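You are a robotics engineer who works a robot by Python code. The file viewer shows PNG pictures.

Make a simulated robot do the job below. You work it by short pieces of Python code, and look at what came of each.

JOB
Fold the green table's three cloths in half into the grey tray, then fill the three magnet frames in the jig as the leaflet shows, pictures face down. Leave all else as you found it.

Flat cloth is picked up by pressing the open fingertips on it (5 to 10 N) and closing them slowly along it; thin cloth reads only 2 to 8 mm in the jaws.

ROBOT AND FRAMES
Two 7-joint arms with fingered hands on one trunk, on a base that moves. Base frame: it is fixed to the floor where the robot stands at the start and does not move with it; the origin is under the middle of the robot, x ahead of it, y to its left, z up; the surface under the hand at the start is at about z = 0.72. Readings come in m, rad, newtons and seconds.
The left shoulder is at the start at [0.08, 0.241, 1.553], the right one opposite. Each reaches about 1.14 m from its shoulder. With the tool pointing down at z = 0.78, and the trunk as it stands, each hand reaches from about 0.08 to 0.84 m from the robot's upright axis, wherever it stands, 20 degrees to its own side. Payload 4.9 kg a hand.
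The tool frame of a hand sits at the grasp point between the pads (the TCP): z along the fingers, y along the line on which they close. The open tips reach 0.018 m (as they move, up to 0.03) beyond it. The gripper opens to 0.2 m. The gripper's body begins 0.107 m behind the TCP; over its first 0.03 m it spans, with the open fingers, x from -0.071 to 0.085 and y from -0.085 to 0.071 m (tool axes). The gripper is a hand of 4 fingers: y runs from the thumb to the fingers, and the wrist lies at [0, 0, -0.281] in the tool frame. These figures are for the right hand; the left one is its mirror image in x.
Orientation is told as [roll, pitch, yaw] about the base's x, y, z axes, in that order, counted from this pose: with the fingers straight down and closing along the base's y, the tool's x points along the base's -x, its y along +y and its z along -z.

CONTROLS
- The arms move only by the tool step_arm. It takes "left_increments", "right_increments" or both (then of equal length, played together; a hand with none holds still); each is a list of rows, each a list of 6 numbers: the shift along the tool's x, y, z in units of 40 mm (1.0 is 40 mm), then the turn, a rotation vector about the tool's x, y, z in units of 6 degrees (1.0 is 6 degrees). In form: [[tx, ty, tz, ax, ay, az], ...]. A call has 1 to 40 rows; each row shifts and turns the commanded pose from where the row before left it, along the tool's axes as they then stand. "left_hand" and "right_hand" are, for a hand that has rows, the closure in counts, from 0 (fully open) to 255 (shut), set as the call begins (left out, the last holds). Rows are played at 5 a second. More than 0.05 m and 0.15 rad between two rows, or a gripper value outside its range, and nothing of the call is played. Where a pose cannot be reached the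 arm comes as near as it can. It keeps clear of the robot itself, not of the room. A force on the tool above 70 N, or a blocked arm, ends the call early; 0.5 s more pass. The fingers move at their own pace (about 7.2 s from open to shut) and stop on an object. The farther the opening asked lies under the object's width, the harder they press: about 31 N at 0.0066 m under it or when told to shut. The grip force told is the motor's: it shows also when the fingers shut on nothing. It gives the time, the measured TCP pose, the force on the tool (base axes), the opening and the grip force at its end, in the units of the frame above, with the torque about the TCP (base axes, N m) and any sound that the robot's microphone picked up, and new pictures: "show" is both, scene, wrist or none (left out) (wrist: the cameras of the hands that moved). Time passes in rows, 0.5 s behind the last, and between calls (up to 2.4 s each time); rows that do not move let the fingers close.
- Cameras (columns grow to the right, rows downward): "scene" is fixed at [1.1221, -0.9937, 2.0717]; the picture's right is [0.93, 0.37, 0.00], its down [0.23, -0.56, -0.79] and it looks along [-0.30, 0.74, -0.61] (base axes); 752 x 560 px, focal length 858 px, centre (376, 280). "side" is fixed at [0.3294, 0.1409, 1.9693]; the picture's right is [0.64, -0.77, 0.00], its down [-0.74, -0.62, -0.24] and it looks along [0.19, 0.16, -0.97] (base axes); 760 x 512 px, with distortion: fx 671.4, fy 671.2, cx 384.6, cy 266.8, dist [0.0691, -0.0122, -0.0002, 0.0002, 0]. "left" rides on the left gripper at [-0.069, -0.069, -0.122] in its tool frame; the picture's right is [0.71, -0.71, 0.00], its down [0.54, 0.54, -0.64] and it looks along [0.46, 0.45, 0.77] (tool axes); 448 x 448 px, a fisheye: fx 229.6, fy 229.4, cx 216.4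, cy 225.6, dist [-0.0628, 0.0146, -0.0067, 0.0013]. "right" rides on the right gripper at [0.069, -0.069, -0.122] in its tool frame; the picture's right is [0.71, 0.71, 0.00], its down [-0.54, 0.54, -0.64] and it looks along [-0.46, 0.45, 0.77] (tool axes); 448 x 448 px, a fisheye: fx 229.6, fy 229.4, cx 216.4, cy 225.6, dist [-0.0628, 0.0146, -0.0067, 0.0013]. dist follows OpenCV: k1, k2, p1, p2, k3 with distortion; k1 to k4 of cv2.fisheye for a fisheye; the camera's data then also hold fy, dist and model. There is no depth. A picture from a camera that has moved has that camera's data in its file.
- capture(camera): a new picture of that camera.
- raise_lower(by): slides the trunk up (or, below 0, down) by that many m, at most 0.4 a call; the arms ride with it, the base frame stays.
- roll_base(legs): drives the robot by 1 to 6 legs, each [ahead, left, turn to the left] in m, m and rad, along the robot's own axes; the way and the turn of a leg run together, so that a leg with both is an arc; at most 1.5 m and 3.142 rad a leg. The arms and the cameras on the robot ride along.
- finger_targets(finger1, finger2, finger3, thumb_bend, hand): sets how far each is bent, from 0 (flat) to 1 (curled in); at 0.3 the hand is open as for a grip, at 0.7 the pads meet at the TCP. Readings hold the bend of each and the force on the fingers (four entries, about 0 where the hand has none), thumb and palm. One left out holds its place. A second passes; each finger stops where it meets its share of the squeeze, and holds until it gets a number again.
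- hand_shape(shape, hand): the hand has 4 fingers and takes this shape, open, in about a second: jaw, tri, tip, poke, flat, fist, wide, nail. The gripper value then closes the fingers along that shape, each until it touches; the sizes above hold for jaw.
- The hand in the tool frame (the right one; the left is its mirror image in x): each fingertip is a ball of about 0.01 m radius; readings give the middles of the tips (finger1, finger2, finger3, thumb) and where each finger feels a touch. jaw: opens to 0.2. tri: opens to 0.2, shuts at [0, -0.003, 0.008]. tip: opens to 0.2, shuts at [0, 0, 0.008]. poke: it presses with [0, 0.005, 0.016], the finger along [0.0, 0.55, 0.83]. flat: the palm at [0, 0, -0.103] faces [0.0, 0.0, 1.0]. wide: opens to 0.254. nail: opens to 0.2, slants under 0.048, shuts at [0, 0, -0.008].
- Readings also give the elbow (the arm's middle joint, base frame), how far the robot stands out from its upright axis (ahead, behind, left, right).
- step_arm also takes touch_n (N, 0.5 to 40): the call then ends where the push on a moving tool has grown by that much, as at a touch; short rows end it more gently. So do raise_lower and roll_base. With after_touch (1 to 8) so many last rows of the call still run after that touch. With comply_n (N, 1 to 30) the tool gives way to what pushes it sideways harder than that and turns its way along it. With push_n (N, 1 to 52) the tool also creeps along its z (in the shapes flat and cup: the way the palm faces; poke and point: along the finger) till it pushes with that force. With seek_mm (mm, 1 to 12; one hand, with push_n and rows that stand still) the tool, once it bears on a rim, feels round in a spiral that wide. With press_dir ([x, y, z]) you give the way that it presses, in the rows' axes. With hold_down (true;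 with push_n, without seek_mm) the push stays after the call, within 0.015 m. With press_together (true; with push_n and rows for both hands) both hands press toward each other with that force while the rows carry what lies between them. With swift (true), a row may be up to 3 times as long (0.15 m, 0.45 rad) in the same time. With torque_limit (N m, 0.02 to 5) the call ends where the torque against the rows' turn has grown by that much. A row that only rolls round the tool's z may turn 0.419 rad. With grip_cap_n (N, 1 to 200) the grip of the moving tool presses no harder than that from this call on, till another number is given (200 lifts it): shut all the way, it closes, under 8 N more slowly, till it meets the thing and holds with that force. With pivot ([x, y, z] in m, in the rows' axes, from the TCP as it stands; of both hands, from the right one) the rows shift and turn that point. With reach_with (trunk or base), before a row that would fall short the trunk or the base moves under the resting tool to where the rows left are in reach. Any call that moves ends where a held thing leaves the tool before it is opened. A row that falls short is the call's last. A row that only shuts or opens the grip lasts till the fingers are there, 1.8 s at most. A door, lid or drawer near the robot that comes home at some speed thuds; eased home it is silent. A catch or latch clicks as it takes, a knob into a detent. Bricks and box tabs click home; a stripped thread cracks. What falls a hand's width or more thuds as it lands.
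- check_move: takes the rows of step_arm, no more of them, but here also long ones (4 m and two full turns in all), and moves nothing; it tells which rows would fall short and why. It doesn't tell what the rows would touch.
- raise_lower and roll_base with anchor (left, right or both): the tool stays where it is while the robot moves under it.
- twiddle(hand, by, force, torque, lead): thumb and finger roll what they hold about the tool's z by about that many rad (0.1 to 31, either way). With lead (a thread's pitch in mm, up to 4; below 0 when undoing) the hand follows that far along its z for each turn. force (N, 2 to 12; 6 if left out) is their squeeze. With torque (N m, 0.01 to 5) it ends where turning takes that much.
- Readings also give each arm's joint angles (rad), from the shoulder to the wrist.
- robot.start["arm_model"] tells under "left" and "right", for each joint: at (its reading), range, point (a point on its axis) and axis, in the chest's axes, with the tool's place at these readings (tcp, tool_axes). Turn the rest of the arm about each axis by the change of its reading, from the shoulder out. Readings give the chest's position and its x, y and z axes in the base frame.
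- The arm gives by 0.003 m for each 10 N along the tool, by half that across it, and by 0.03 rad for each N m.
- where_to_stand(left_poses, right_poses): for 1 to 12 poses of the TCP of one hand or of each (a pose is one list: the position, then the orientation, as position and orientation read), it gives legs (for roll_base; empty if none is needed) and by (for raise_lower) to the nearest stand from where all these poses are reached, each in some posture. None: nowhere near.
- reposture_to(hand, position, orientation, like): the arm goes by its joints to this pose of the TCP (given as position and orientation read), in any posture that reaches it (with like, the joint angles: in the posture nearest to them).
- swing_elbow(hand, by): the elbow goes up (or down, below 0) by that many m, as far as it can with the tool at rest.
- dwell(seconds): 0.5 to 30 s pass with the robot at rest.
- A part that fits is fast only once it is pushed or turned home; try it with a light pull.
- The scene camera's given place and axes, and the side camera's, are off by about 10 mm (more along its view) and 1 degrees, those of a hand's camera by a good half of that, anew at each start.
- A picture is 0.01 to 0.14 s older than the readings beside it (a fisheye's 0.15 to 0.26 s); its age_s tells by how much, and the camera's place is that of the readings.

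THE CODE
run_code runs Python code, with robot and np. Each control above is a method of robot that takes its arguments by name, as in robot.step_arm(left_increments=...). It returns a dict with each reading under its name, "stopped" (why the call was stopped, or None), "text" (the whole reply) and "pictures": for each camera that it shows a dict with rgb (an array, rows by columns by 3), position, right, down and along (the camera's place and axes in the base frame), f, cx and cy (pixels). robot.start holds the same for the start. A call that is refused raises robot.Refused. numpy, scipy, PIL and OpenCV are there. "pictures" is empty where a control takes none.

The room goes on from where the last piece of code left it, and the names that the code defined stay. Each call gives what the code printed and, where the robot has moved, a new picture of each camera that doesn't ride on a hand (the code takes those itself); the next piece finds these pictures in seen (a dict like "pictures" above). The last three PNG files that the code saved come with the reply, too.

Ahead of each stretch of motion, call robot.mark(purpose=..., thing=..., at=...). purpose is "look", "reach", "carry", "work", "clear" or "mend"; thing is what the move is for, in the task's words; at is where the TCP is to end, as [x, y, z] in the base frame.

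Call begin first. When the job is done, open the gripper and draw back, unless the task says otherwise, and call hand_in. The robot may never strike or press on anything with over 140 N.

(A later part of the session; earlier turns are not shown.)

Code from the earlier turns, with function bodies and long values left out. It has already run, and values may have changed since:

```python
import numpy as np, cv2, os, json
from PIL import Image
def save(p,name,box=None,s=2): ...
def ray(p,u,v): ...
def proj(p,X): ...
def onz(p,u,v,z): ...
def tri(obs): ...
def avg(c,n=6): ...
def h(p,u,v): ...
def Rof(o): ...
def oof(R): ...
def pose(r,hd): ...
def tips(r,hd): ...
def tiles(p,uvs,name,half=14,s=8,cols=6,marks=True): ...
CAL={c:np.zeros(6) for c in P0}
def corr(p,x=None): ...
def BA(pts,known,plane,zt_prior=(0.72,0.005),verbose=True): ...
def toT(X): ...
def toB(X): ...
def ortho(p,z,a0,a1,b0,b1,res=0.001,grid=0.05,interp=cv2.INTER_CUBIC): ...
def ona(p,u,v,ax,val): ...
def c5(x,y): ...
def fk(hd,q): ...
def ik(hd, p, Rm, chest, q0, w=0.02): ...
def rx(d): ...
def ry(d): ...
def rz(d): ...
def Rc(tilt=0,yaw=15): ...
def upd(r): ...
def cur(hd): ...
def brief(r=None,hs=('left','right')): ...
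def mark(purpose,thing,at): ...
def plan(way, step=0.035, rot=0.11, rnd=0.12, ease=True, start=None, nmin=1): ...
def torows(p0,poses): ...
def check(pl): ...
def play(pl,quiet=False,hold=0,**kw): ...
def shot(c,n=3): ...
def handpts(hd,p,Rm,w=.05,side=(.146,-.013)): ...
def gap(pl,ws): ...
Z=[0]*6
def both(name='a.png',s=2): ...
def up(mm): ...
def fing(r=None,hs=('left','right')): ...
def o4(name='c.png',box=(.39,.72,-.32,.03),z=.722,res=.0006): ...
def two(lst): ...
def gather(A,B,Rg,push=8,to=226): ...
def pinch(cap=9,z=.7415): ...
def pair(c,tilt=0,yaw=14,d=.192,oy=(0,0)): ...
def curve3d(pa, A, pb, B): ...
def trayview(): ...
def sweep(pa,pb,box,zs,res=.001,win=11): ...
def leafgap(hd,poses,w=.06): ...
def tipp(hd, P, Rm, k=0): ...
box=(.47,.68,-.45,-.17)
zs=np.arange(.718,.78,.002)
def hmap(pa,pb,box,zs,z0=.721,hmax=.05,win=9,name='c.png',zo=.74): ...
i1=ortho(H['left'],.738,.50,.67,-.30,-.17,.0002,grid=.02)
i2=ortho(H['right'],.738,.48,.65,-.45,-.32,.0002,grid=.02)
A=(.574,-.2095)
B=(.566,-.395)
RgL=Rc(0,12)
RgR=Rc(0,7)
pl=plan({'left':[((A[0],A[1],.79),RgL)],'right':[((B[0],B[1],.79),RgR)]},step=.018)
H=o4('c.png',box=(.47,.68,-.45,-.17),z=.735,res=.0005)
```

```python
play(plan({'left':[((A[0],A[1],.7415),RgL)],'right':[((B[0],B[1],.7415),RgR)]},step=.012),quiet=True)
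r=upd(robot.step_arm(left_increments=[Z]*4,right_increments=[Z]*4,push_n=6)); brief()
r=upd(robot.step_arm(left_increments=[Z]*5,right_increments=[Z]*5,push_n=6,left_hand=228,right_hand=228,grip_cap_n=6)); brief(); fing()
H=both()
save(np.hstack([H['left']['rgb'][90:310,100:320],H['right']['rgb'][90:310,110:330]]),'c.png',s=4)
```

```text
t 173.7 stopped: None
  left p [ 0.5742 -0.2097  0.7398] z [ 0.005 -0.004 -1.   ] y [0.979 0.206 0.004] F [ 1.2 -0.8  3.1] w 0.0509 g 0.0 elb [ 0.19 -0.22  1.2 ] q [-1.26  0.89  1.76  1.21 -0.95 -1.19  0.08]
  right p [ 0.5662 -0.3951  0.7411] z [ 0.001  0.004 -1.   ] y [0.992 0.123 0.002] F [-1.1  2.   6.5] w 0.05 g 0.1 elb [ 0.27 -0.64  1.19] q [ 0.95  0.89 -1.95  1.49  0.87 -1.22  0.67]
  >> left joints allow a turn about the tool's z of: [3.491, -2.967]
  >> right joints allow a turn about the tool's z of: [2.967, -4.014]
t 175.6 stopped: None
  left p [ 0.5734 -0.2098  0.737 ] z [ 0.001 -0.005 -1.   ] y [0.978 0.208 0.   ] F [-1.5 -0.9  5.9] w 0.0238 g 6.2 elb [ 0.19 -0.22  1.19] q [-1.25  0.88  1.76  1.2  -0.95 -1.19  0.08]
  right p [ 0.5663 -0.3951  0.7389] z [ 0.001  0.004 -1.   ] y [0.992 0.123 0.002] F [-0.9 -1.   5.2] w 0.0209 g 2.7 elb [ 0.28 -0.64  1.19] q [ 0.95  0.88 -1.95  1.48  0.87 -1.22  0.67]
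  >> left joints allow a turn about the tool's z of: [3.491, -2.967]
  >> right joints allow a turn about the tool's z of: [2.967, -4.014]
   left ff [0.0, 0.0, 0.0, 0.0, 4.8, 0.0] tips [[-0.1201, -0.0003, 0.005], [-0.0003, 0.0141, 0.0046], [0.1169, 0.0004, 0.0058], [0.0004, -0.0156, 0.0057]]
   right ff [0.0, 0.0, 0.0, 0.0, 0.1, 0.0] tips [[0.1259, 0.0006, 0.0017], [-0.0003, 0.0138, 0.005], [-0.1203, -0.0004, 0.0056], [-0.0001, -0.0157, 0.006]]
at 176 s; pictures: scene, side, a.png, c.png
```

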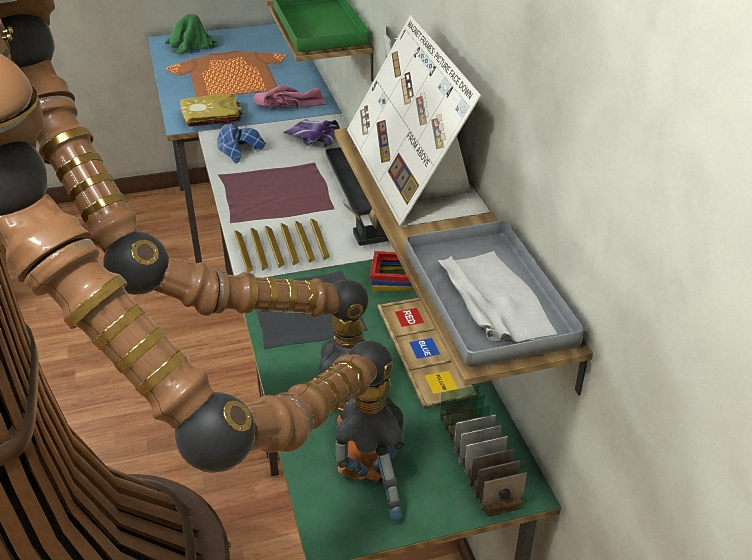

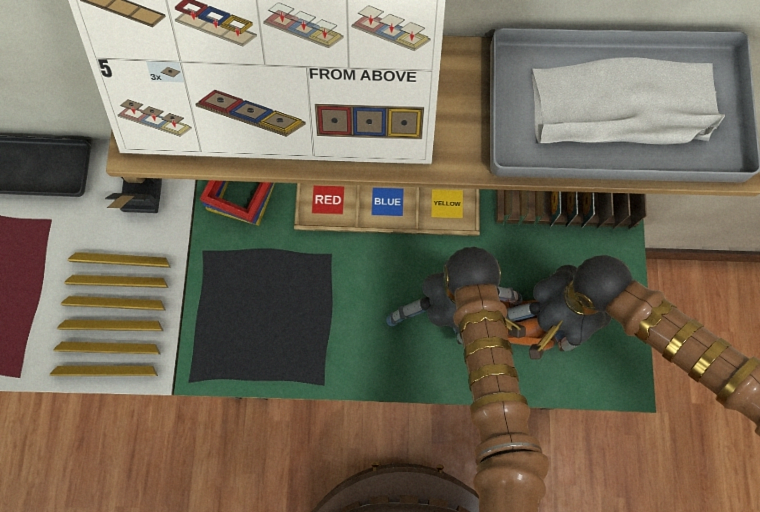

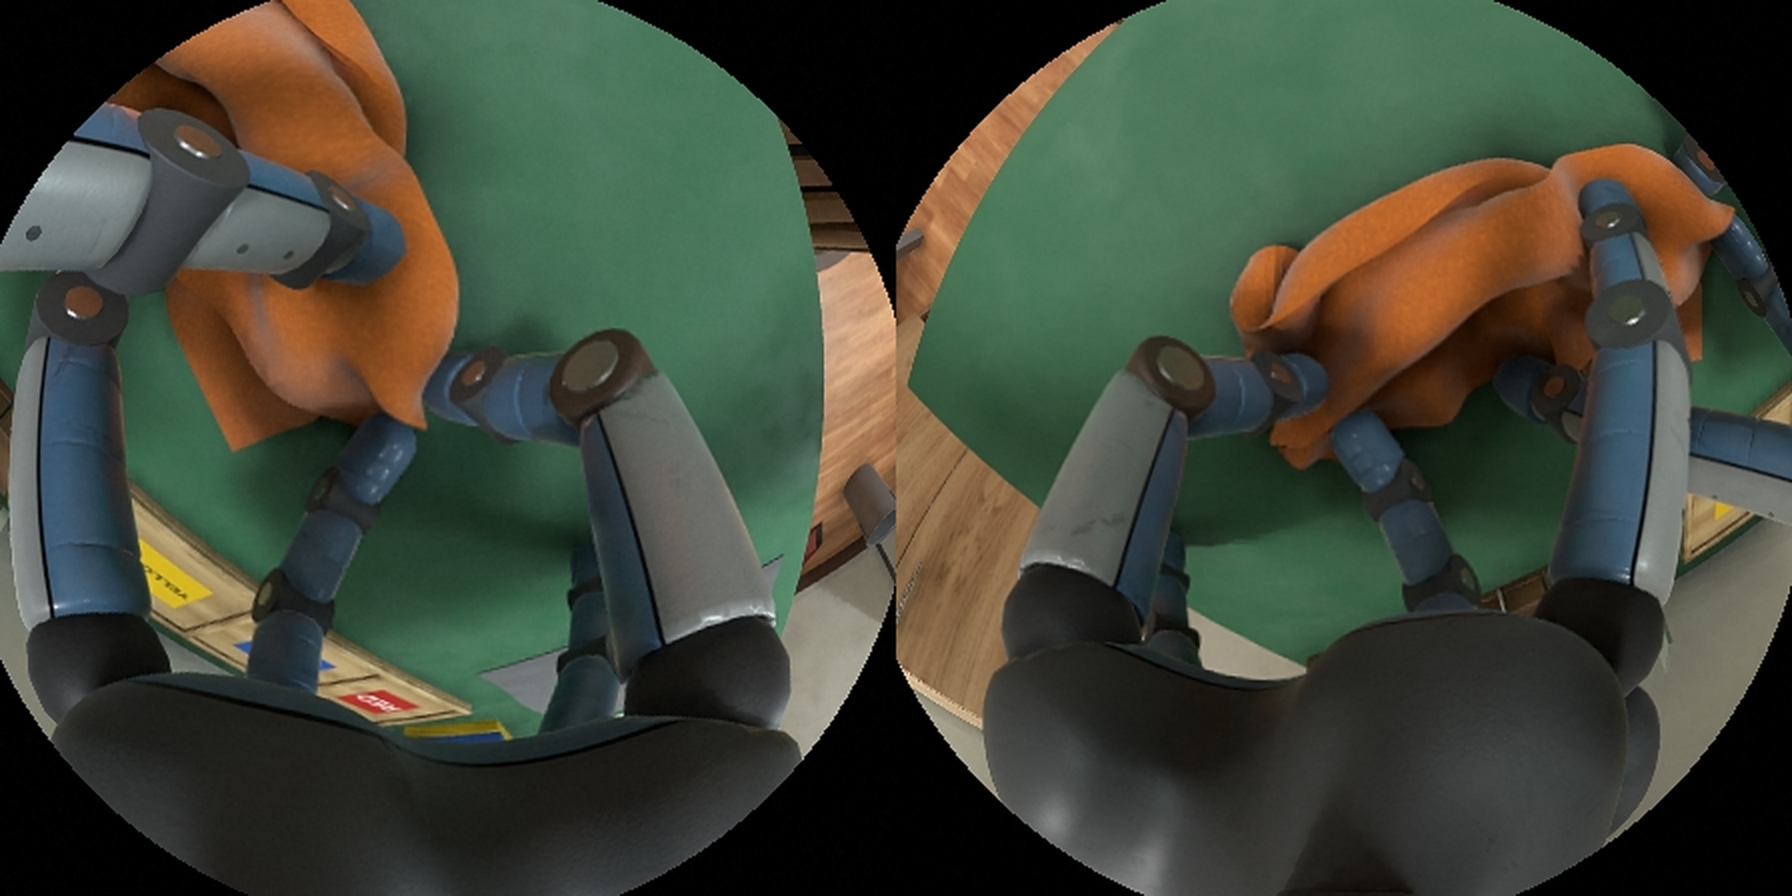

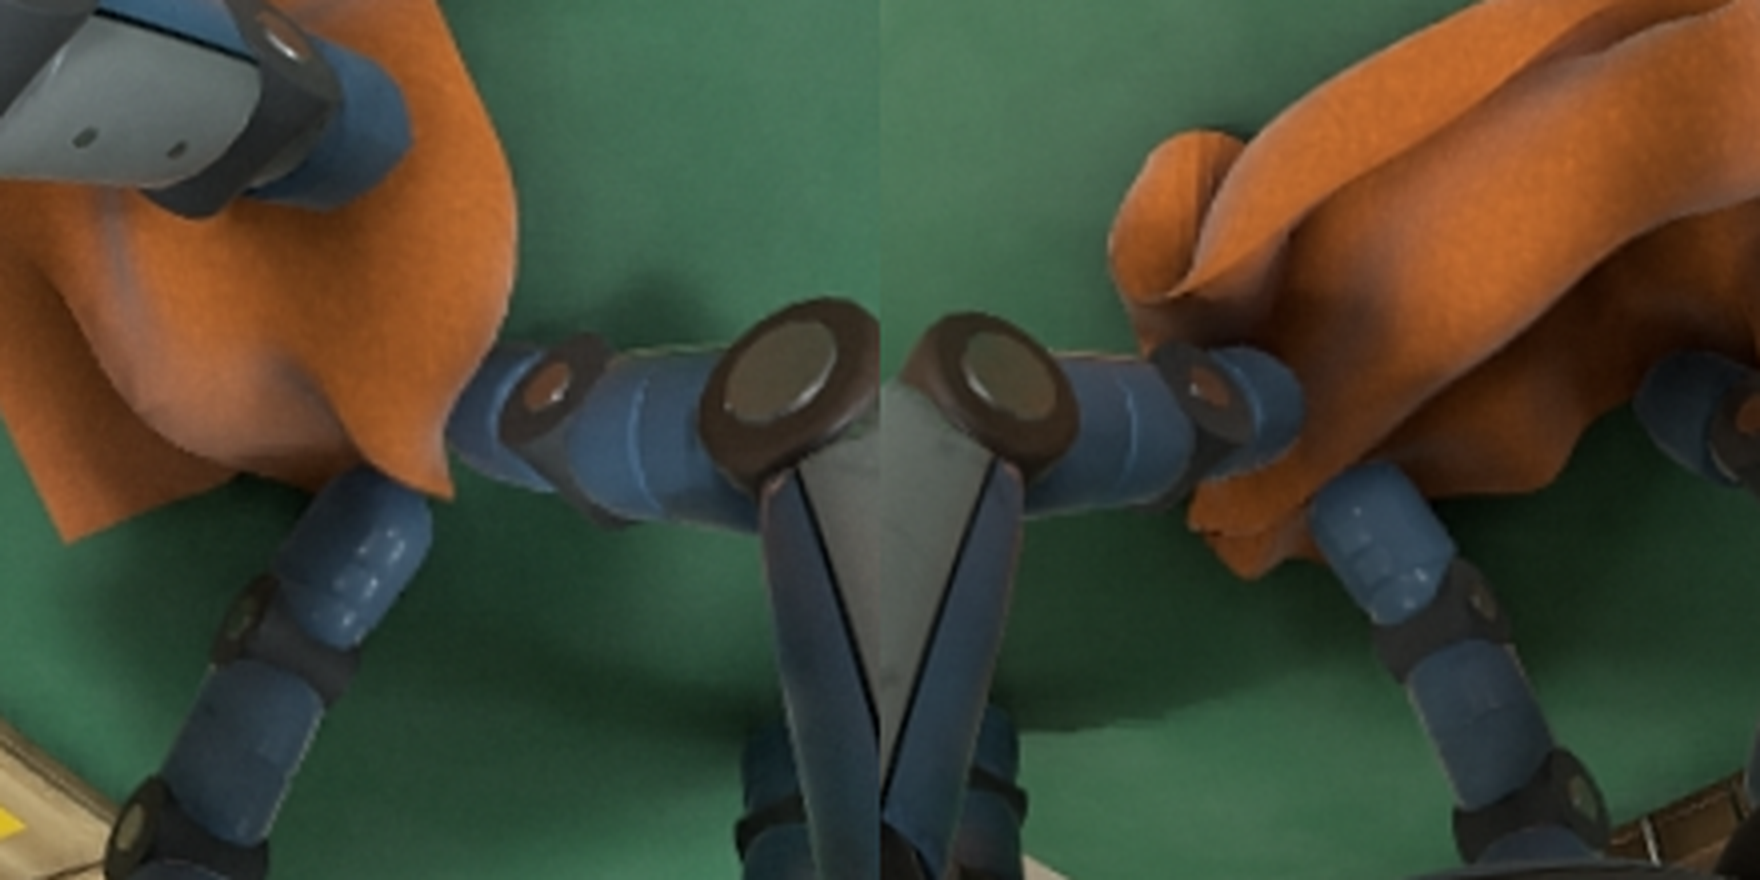

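```python
pl=plan({'left':[((A[0],A[1]-.004,.7400),RgL)],'right':[((B[0],B[1],.7415),RgR)]},step=.005,ease=False)
r=play(pl,hold=8,left_hand=255,right_hand=255,grip_cap_n=9); fing()
H=both()
save(np.hstack([H['left']['rgb'][90:310,100:320],H['right']['rgb'][90:310,110:330]]),'c.png',s=4)
```

```text
t 179.1 stopped: None
  left p [ 0.5749 -0.2133  0.7386] z [ 0.002  0.005 -1.   ] y [0.978 0.208 0.003] F [ 1.  -0.  -0.1] w 0.0158 g 8.9 elb [ 0.19 -0.22  1.2 ] q [-1.26  0.89  1.76  1.19 -0.96 -1.19  0.1 ]
  right p [ 0.566  -0.3951  0.74  ] z [-0.002 -0.    -1.   ] y [ 0.992  0.123 -0.002] F [-0.8  0.4  2.7] w 0.014 g 8.9 elb [ 0.28 -0.64  1.19] q [ 0.95  0.89 -1.95  1.48  0.87 -1.22  0.68]
  >> left joints allow a turn about the tool's z of: [3.491, -2.967]
  >> right joints allow a turn about the tool's z of: [2.967, -4.014]
   left ff [0.0, 0.0, 0.0, 0.0, 0.0, 0.0] tips [[-0.1154, 0.0, 0.0058], [0.0002, 0.0088, 0.0027], [0.1154, -0.0004, 0.0062], [-0.0003, -0.0115, 0.0052]]
   right ff [0.0, 0.1, 0.1, 0.1, 0.0, 0.1] tips [[0.1185, 0.0003, 0.0054], [0.0005, 0.0087, 0.0033], [-0.1161, 0.0001, 0.0056], [0.0002, -0.0106, 0.005]]
at 179 s; pictures: scene, side, a.png, c.png
```

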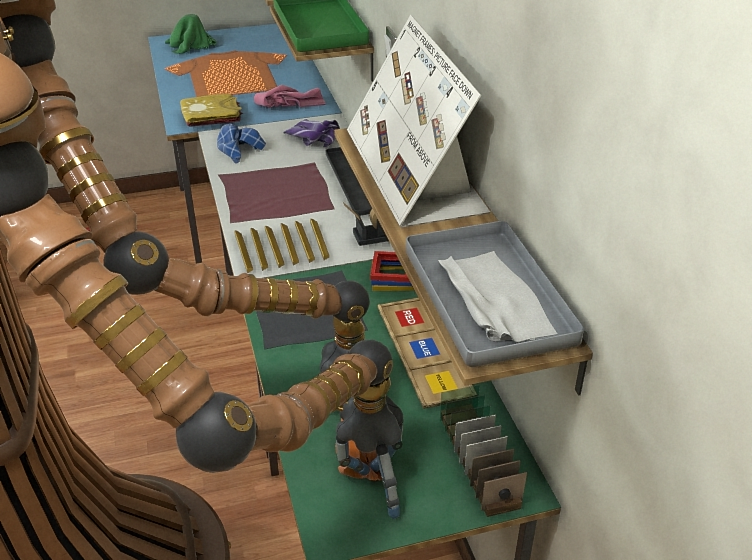

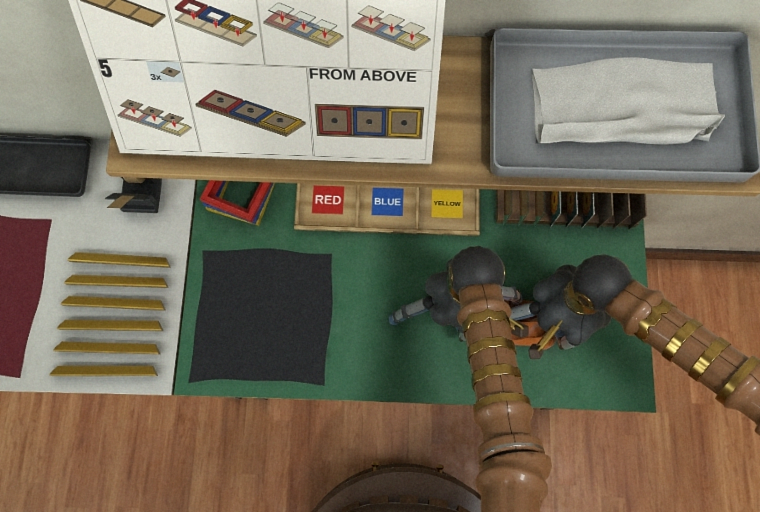

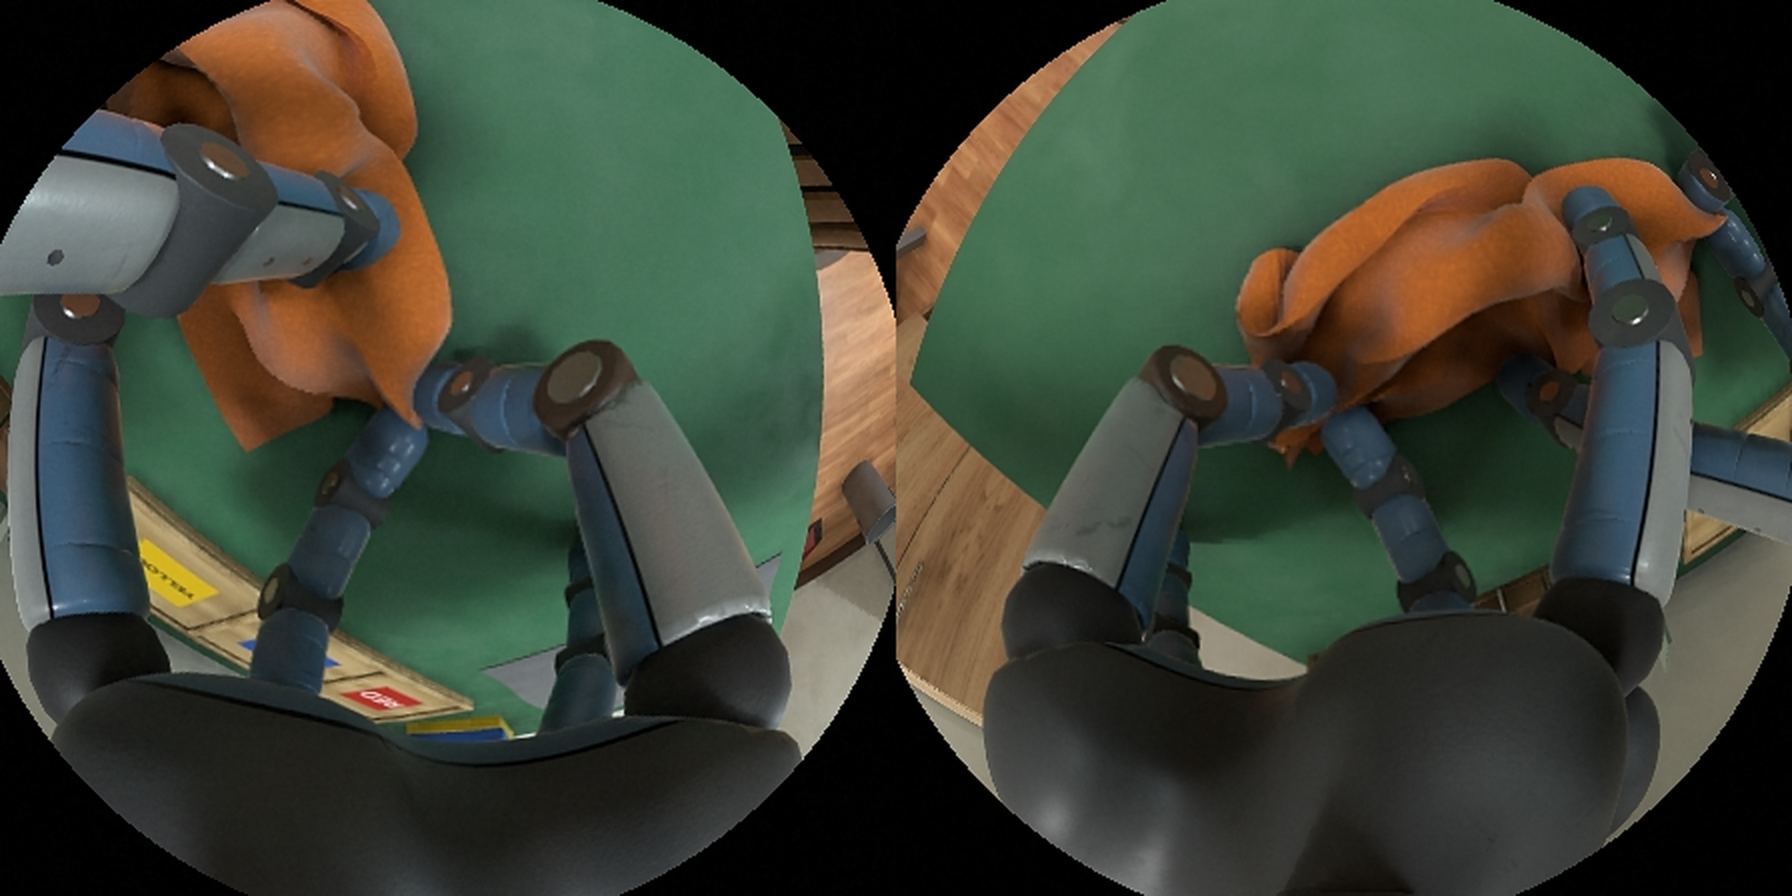

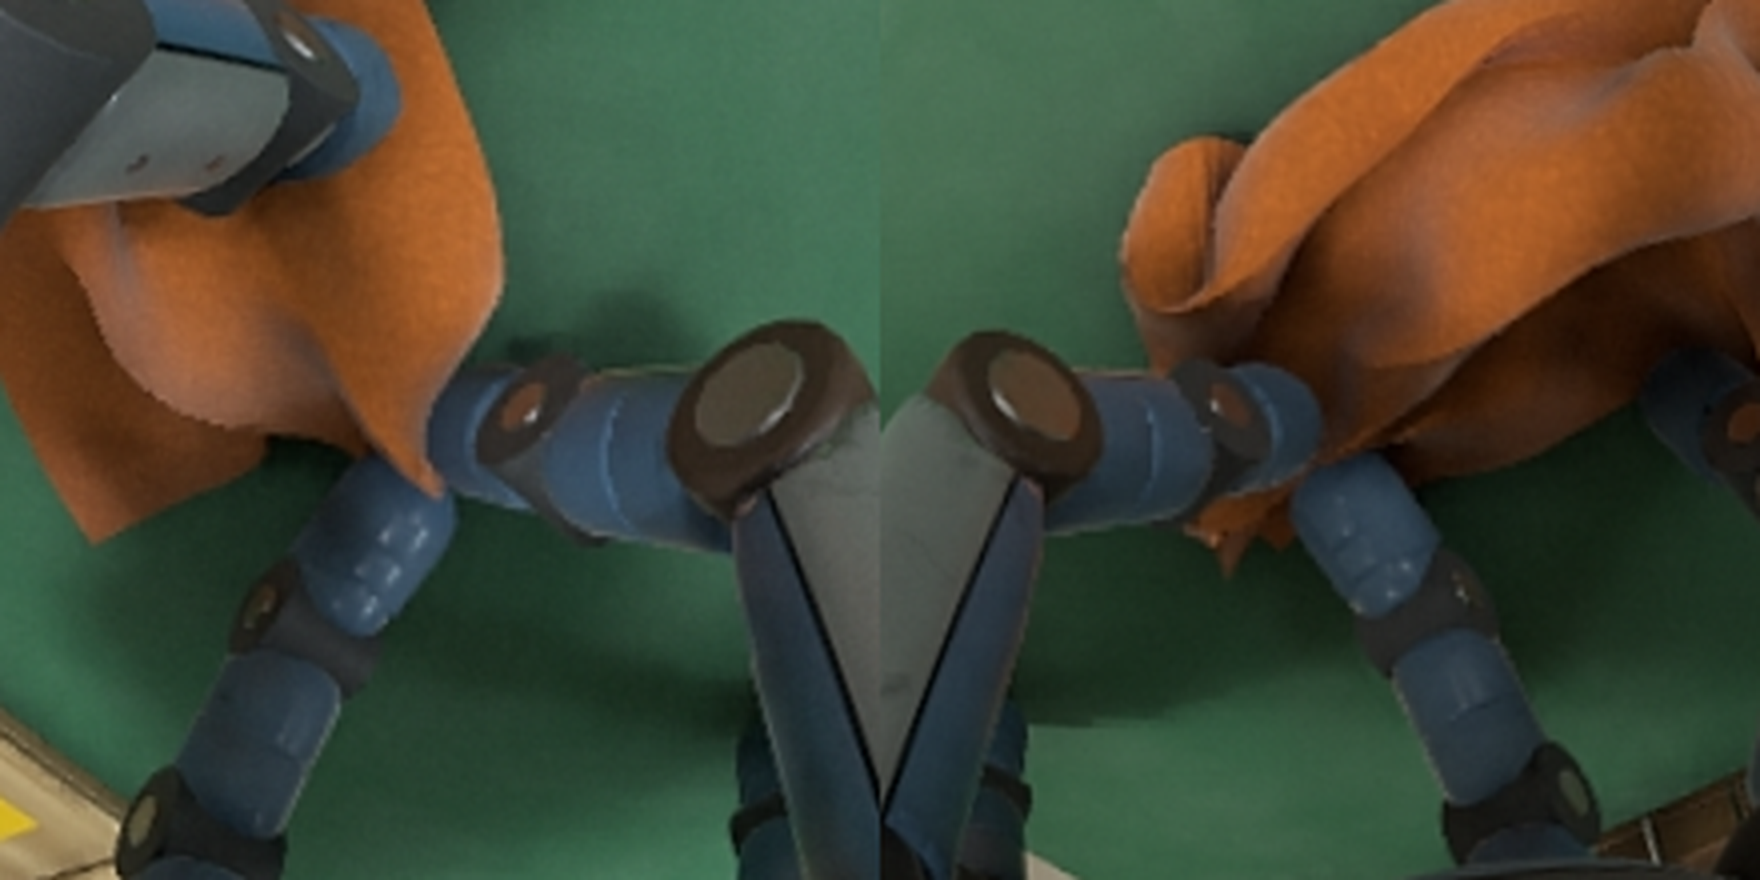

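```python
pl=plan({'left':[((A[0],A[1]-.004,.765),RgL),((.565,-.212,.83),Rc(0,12))],'right':[((B[0],B[1],.765),RgR),((.565,-.405,.83),Rc(0,10))]},step=[.008,.02])
r=play(pl); fing()
H=both()
save(shot('scene'),'b.png',(280,340,460,520),5)
```

```text
t 181.3 stopped: None
  left p [ 0.5641 -0.2123  0.8298] z [ 0.001 -0.004 -1.   ] y [0.978 0.208 0.   ] F [ 0.4 -1.3 -1.3] w 0.0158 g 8.9 elb [ 0.16 -0.26  1.22] q [-1.37  0.97  1.75  1.46 -0.97 -1.35  0.  ]
  right p [ 0.5648 -0.4048  0.8304] z [ 0.005 -0.001 -1.   ] y [0.986 0.168 0.005] F [-1.  -0.1  1.3] w 0.014 g 8.9 elb [ 0.27 -0.68  1.23] q [ 1.01  0.99 -1.92  1.7   0.92 -1.35  0.69]
  >> left joints allow a turn about the tool's z of: [3.491, -3.142]
  >> right joints allow a turn about the tool's z of: [2.967, -4.014]
   left ff [0.0, 0.0, 0.1, 0.0, 0.1, 0.0] tips [[-0.1154, 0.0, 0.0058], [-0.0002, 0.0079, 0.0025], [0.1154, -0.0004, 0.0062], [-0.0003, -0.0115, 0.0052]]
   right ff [0.0, 0.0, 0.1, 0.0, 0.0, 0.2] tips [[0.1155, -0.0003, 0.0058], [0.0005, 0.0087, 0.0033], [-0.1161, 0.0001, 0.0056], [0.0002, -0.0106, 0.005]]
at 182 s; pictures: scene, side, a.png, b.png
```

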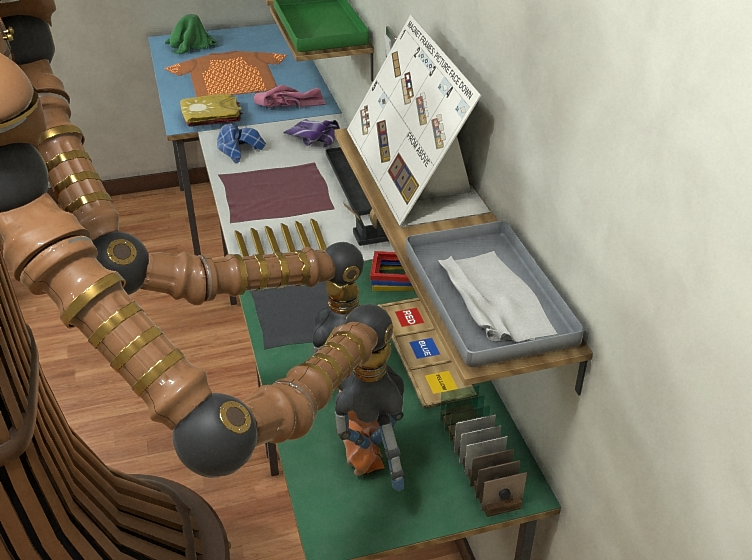

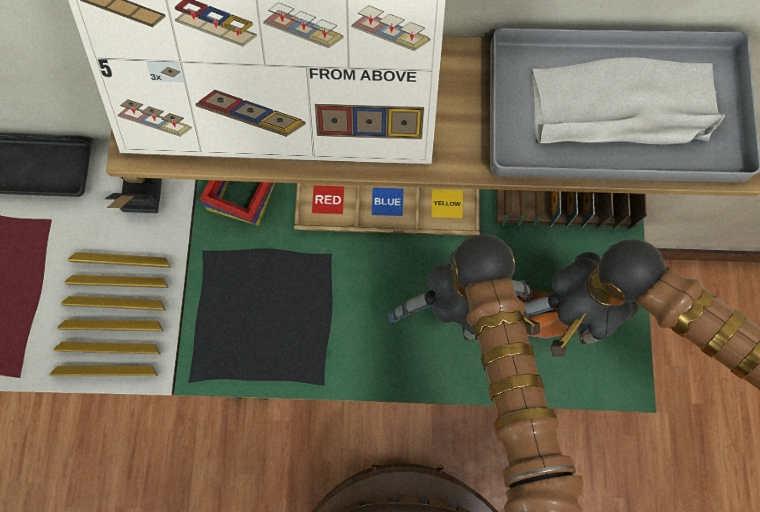

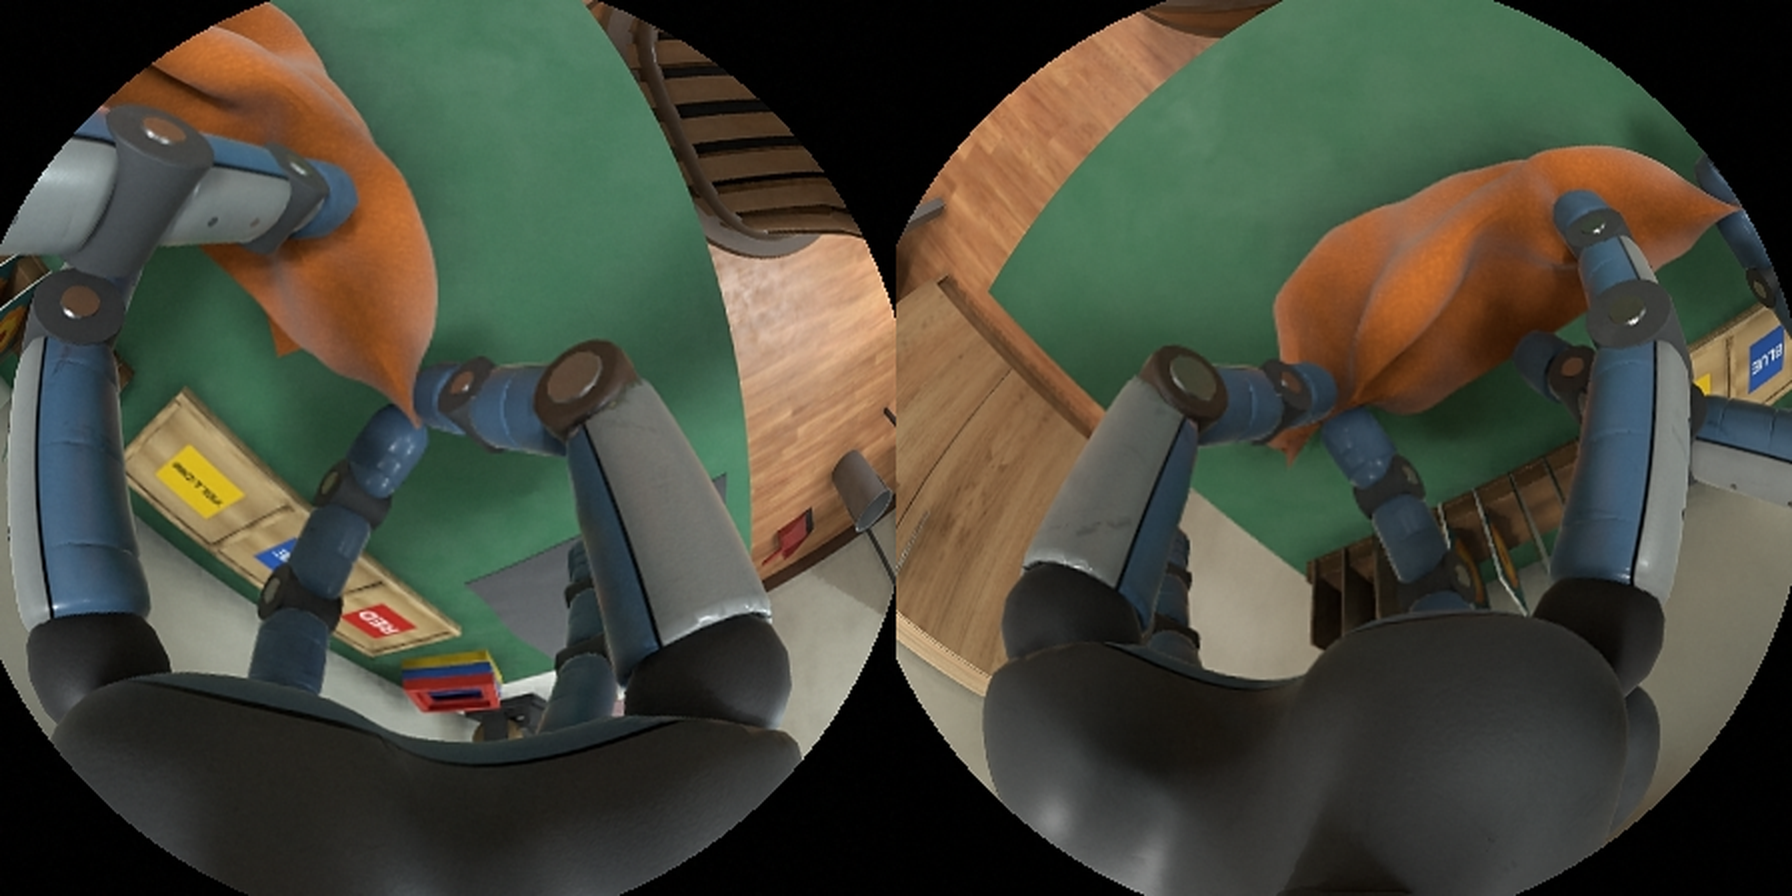

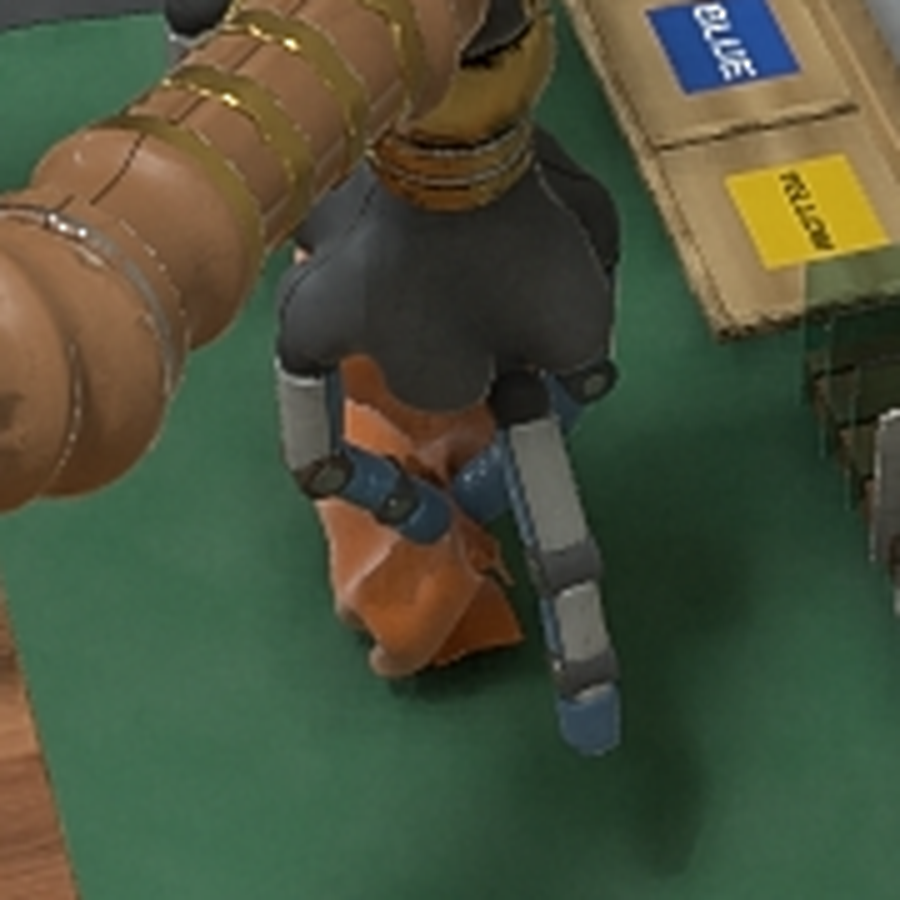

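```python
pl=plan(two([pair((.555,-.32,.92),8,13,.2),pair((.545,-.36,1.06),30,14,.205)]),step=.025)
print(gap(pl,[0.]))
check(pl)
mark('carry','orange cloth',(.80,-.40,1.16))
r=play(pl); fing()
H=both()
S=shot('scene',8); uv=proj(corr(S),toB(np.array([.55,-.36,.98])))[0]; print(uv)
save(S,'b.png',(int(uv[0]-90),int(uv[1]-90),int(uv[0]+90),int(uv[1]+90)),5)
```

```text
[0.012 0.014 0.016 0.018 0.019 0.02  0.021 0.022 0.022 0.023 0.023 0.024]
CHECK 12 every row is in reach
left fingertips at the last pose, as now bent (base frame): [[0.679, 0.058, 1.069], [0.595, 0.136, 1.061], [0.504, 0.206, 1.041], [0.586, 0.123, 1.05]]
right fingertips at the last pose, as now bent (base frame): [[0.629, 0.044, 1.041], [0.72, -0.024, 1.061], [0.805, -0.104, 1.069], [0.71, -0.038, 1.05]]
t 184.5 stopped: None
  left p [ 0.5458 -0.2584  1.0602] z [ 0.5    0.004 -0.866] y [0.839 0.245 0.486] F [ 1.8  0.6 -0.9] w 0.0158 g 8.7 elb [-0.01 -0.29  1.26] q [-1.83  1.05  1.65  2.03 -0.98 -1.22  0.07]
  right p [ 0.5458 -0.4612  1.0603] z [ 0.498  0.001 -0.867] y [0.841 0.245 0.483] F [-1.9  1.  -1.4] w 0.014 g 8.5 elb [ 0.15 -0.79  1.31] q [ 1.4   1.2  -1.91  2.37  0.62 -1.35  0.81]
  >> left joints allow a turn about the tool's z of: [3.665, -1.222]
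  >> right joints allow a turn about the tool's z of: [3.142, -4.887]
   left ff [0.1, 0.0, 0.0, 0.1, 0.0, 0.0] tips [[-0.1154, 0.0, 0.0058], [0.0004, 0.0091, 0.0031], [0.1154, -0.0004, 0.0062], [-0.0003, -0.0115, 0.0052]]
   right ff [0.0, 0.0, 0.0, 0.0, 0.0, 0.0] tips [[0.1155, -0.0003, 0.0058], [0.0, 0.0097, 0.0037], [-0.1161, 0.0001, 0.0056], [0.0002, -0.0106, 0.005]]
[356.1488 367.6536]
at 186 s; pictures: scene, side, a.png, b.png
```

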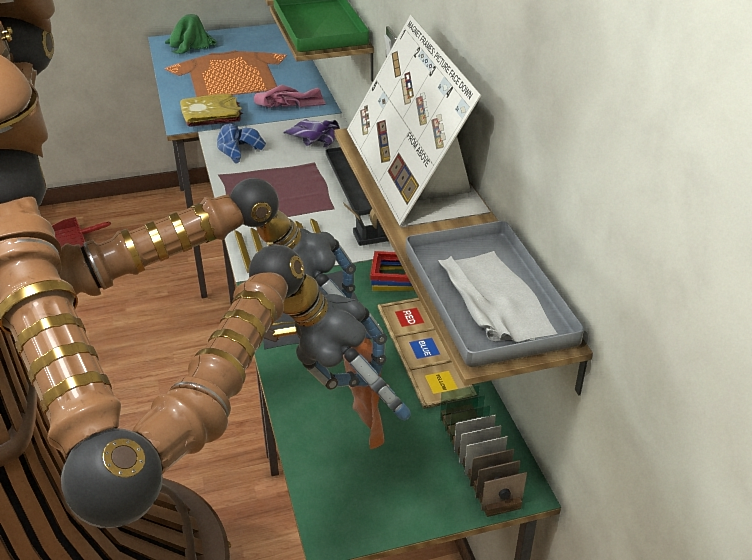

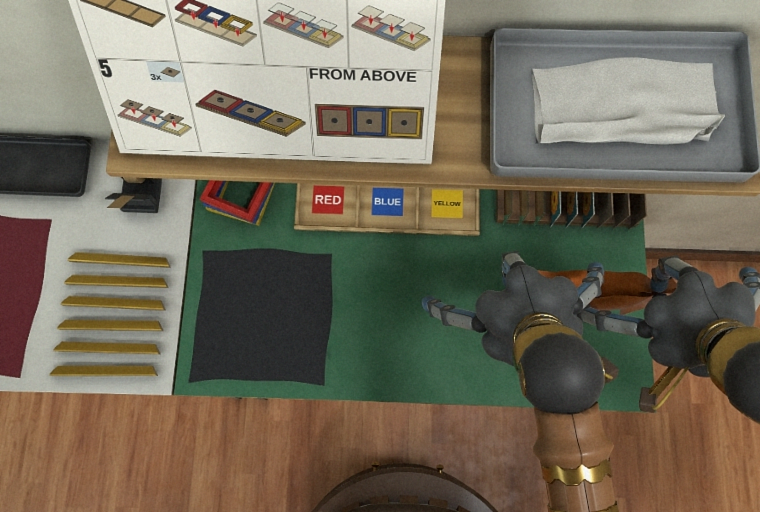

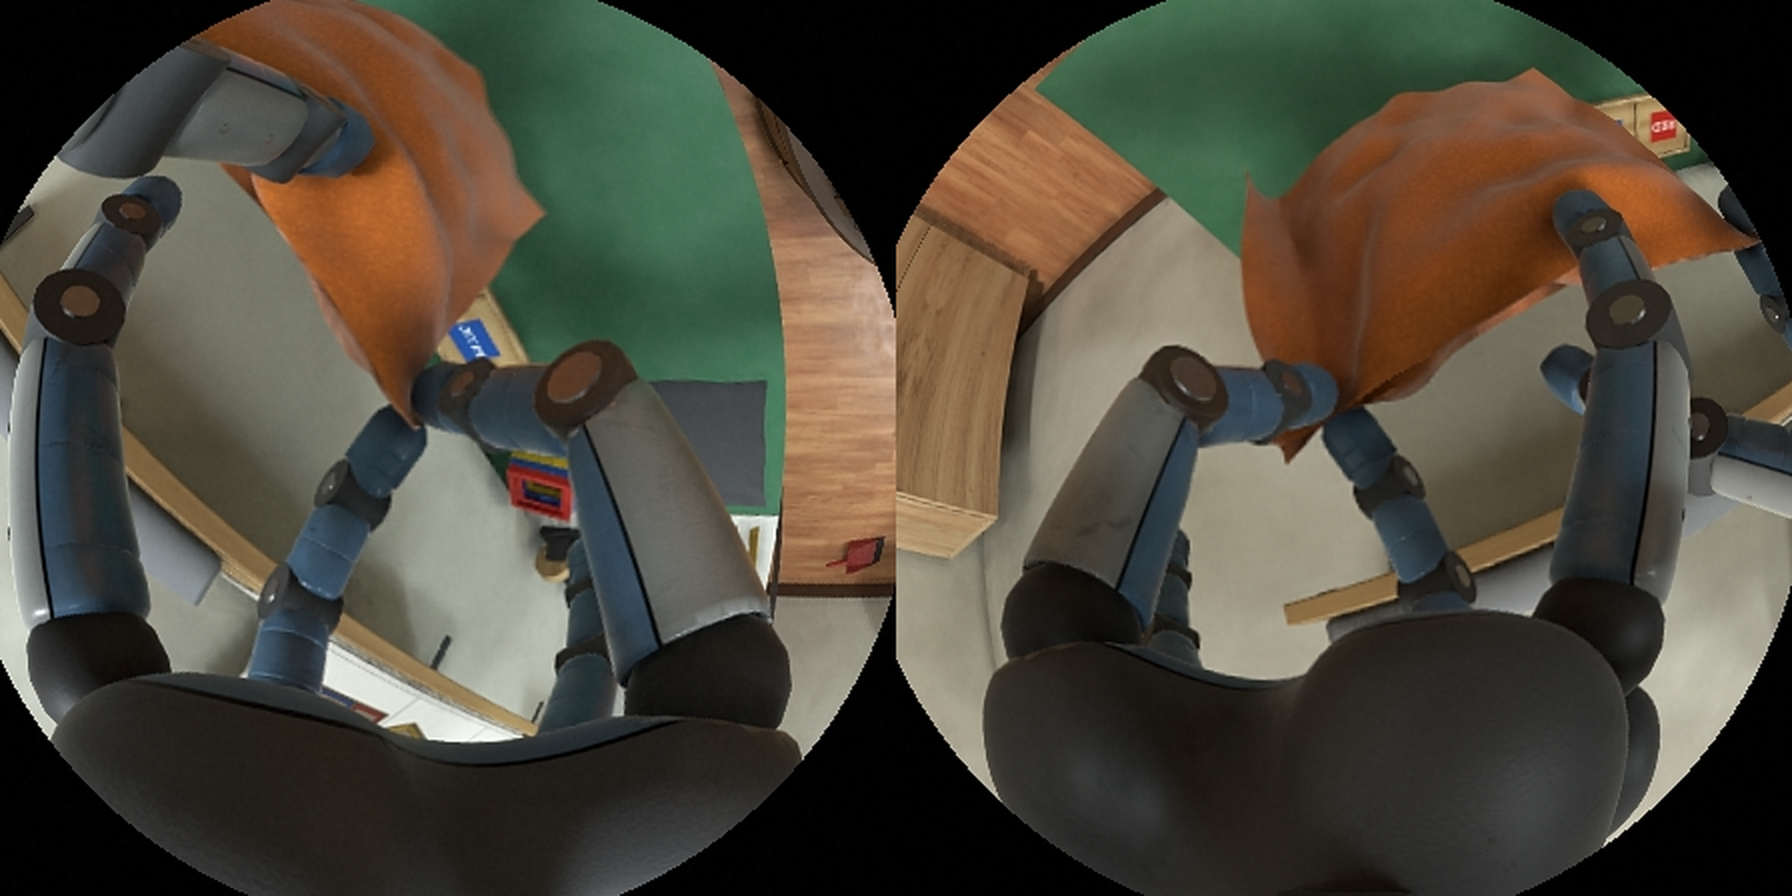

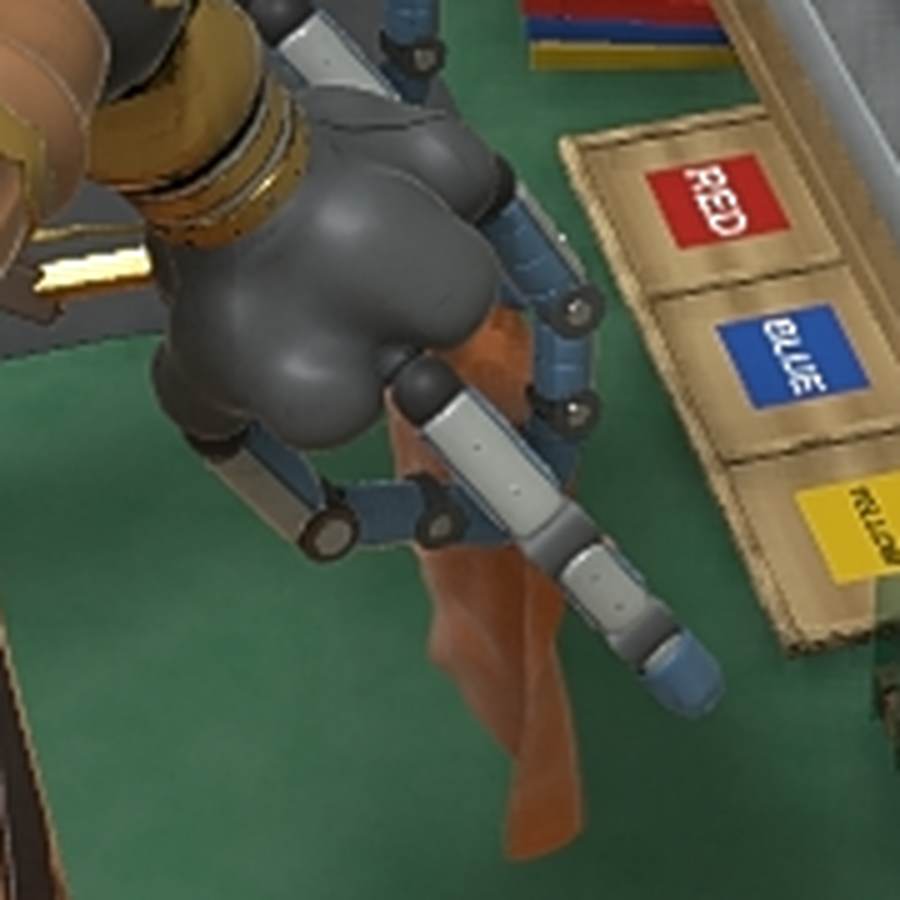

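```python
H={c:shot(c,8) for c in CAL}; C={c:corr(H[c]) for c in H}
X,e=tri([(C['left'],272.5,106.3),(C['right'],318.7,33.7)]); print('BL',toT(X),e)
X,e=tri([(C['scene'],367.5,448.5),(C['right'],176.2,83.7)]); print('BR',toT(X),e)
X,e=tri([(C['left'],208.7,214),(C['right'],430.5,121.5)]); print('left tip',toT(X),e)
save(H['side'],'c.png',(490,235,700,345),7)
save(H['right'],'a.png',(150,20,448,250),5)
save(H['left'],'b.png',(80,0,300,240),5)
```

```text
BL [ 0.5552 -0.26    0.8776] [0.0044, 0.0044]
BR [ 0.5428 -0.464   0.8761] [0.0008, 0.0008]
left tip [ 0.5457 -0.2593  1.0628] [0.0024, 0.0024]
at 186 s; pictures: c.png, a.png, b.png
```

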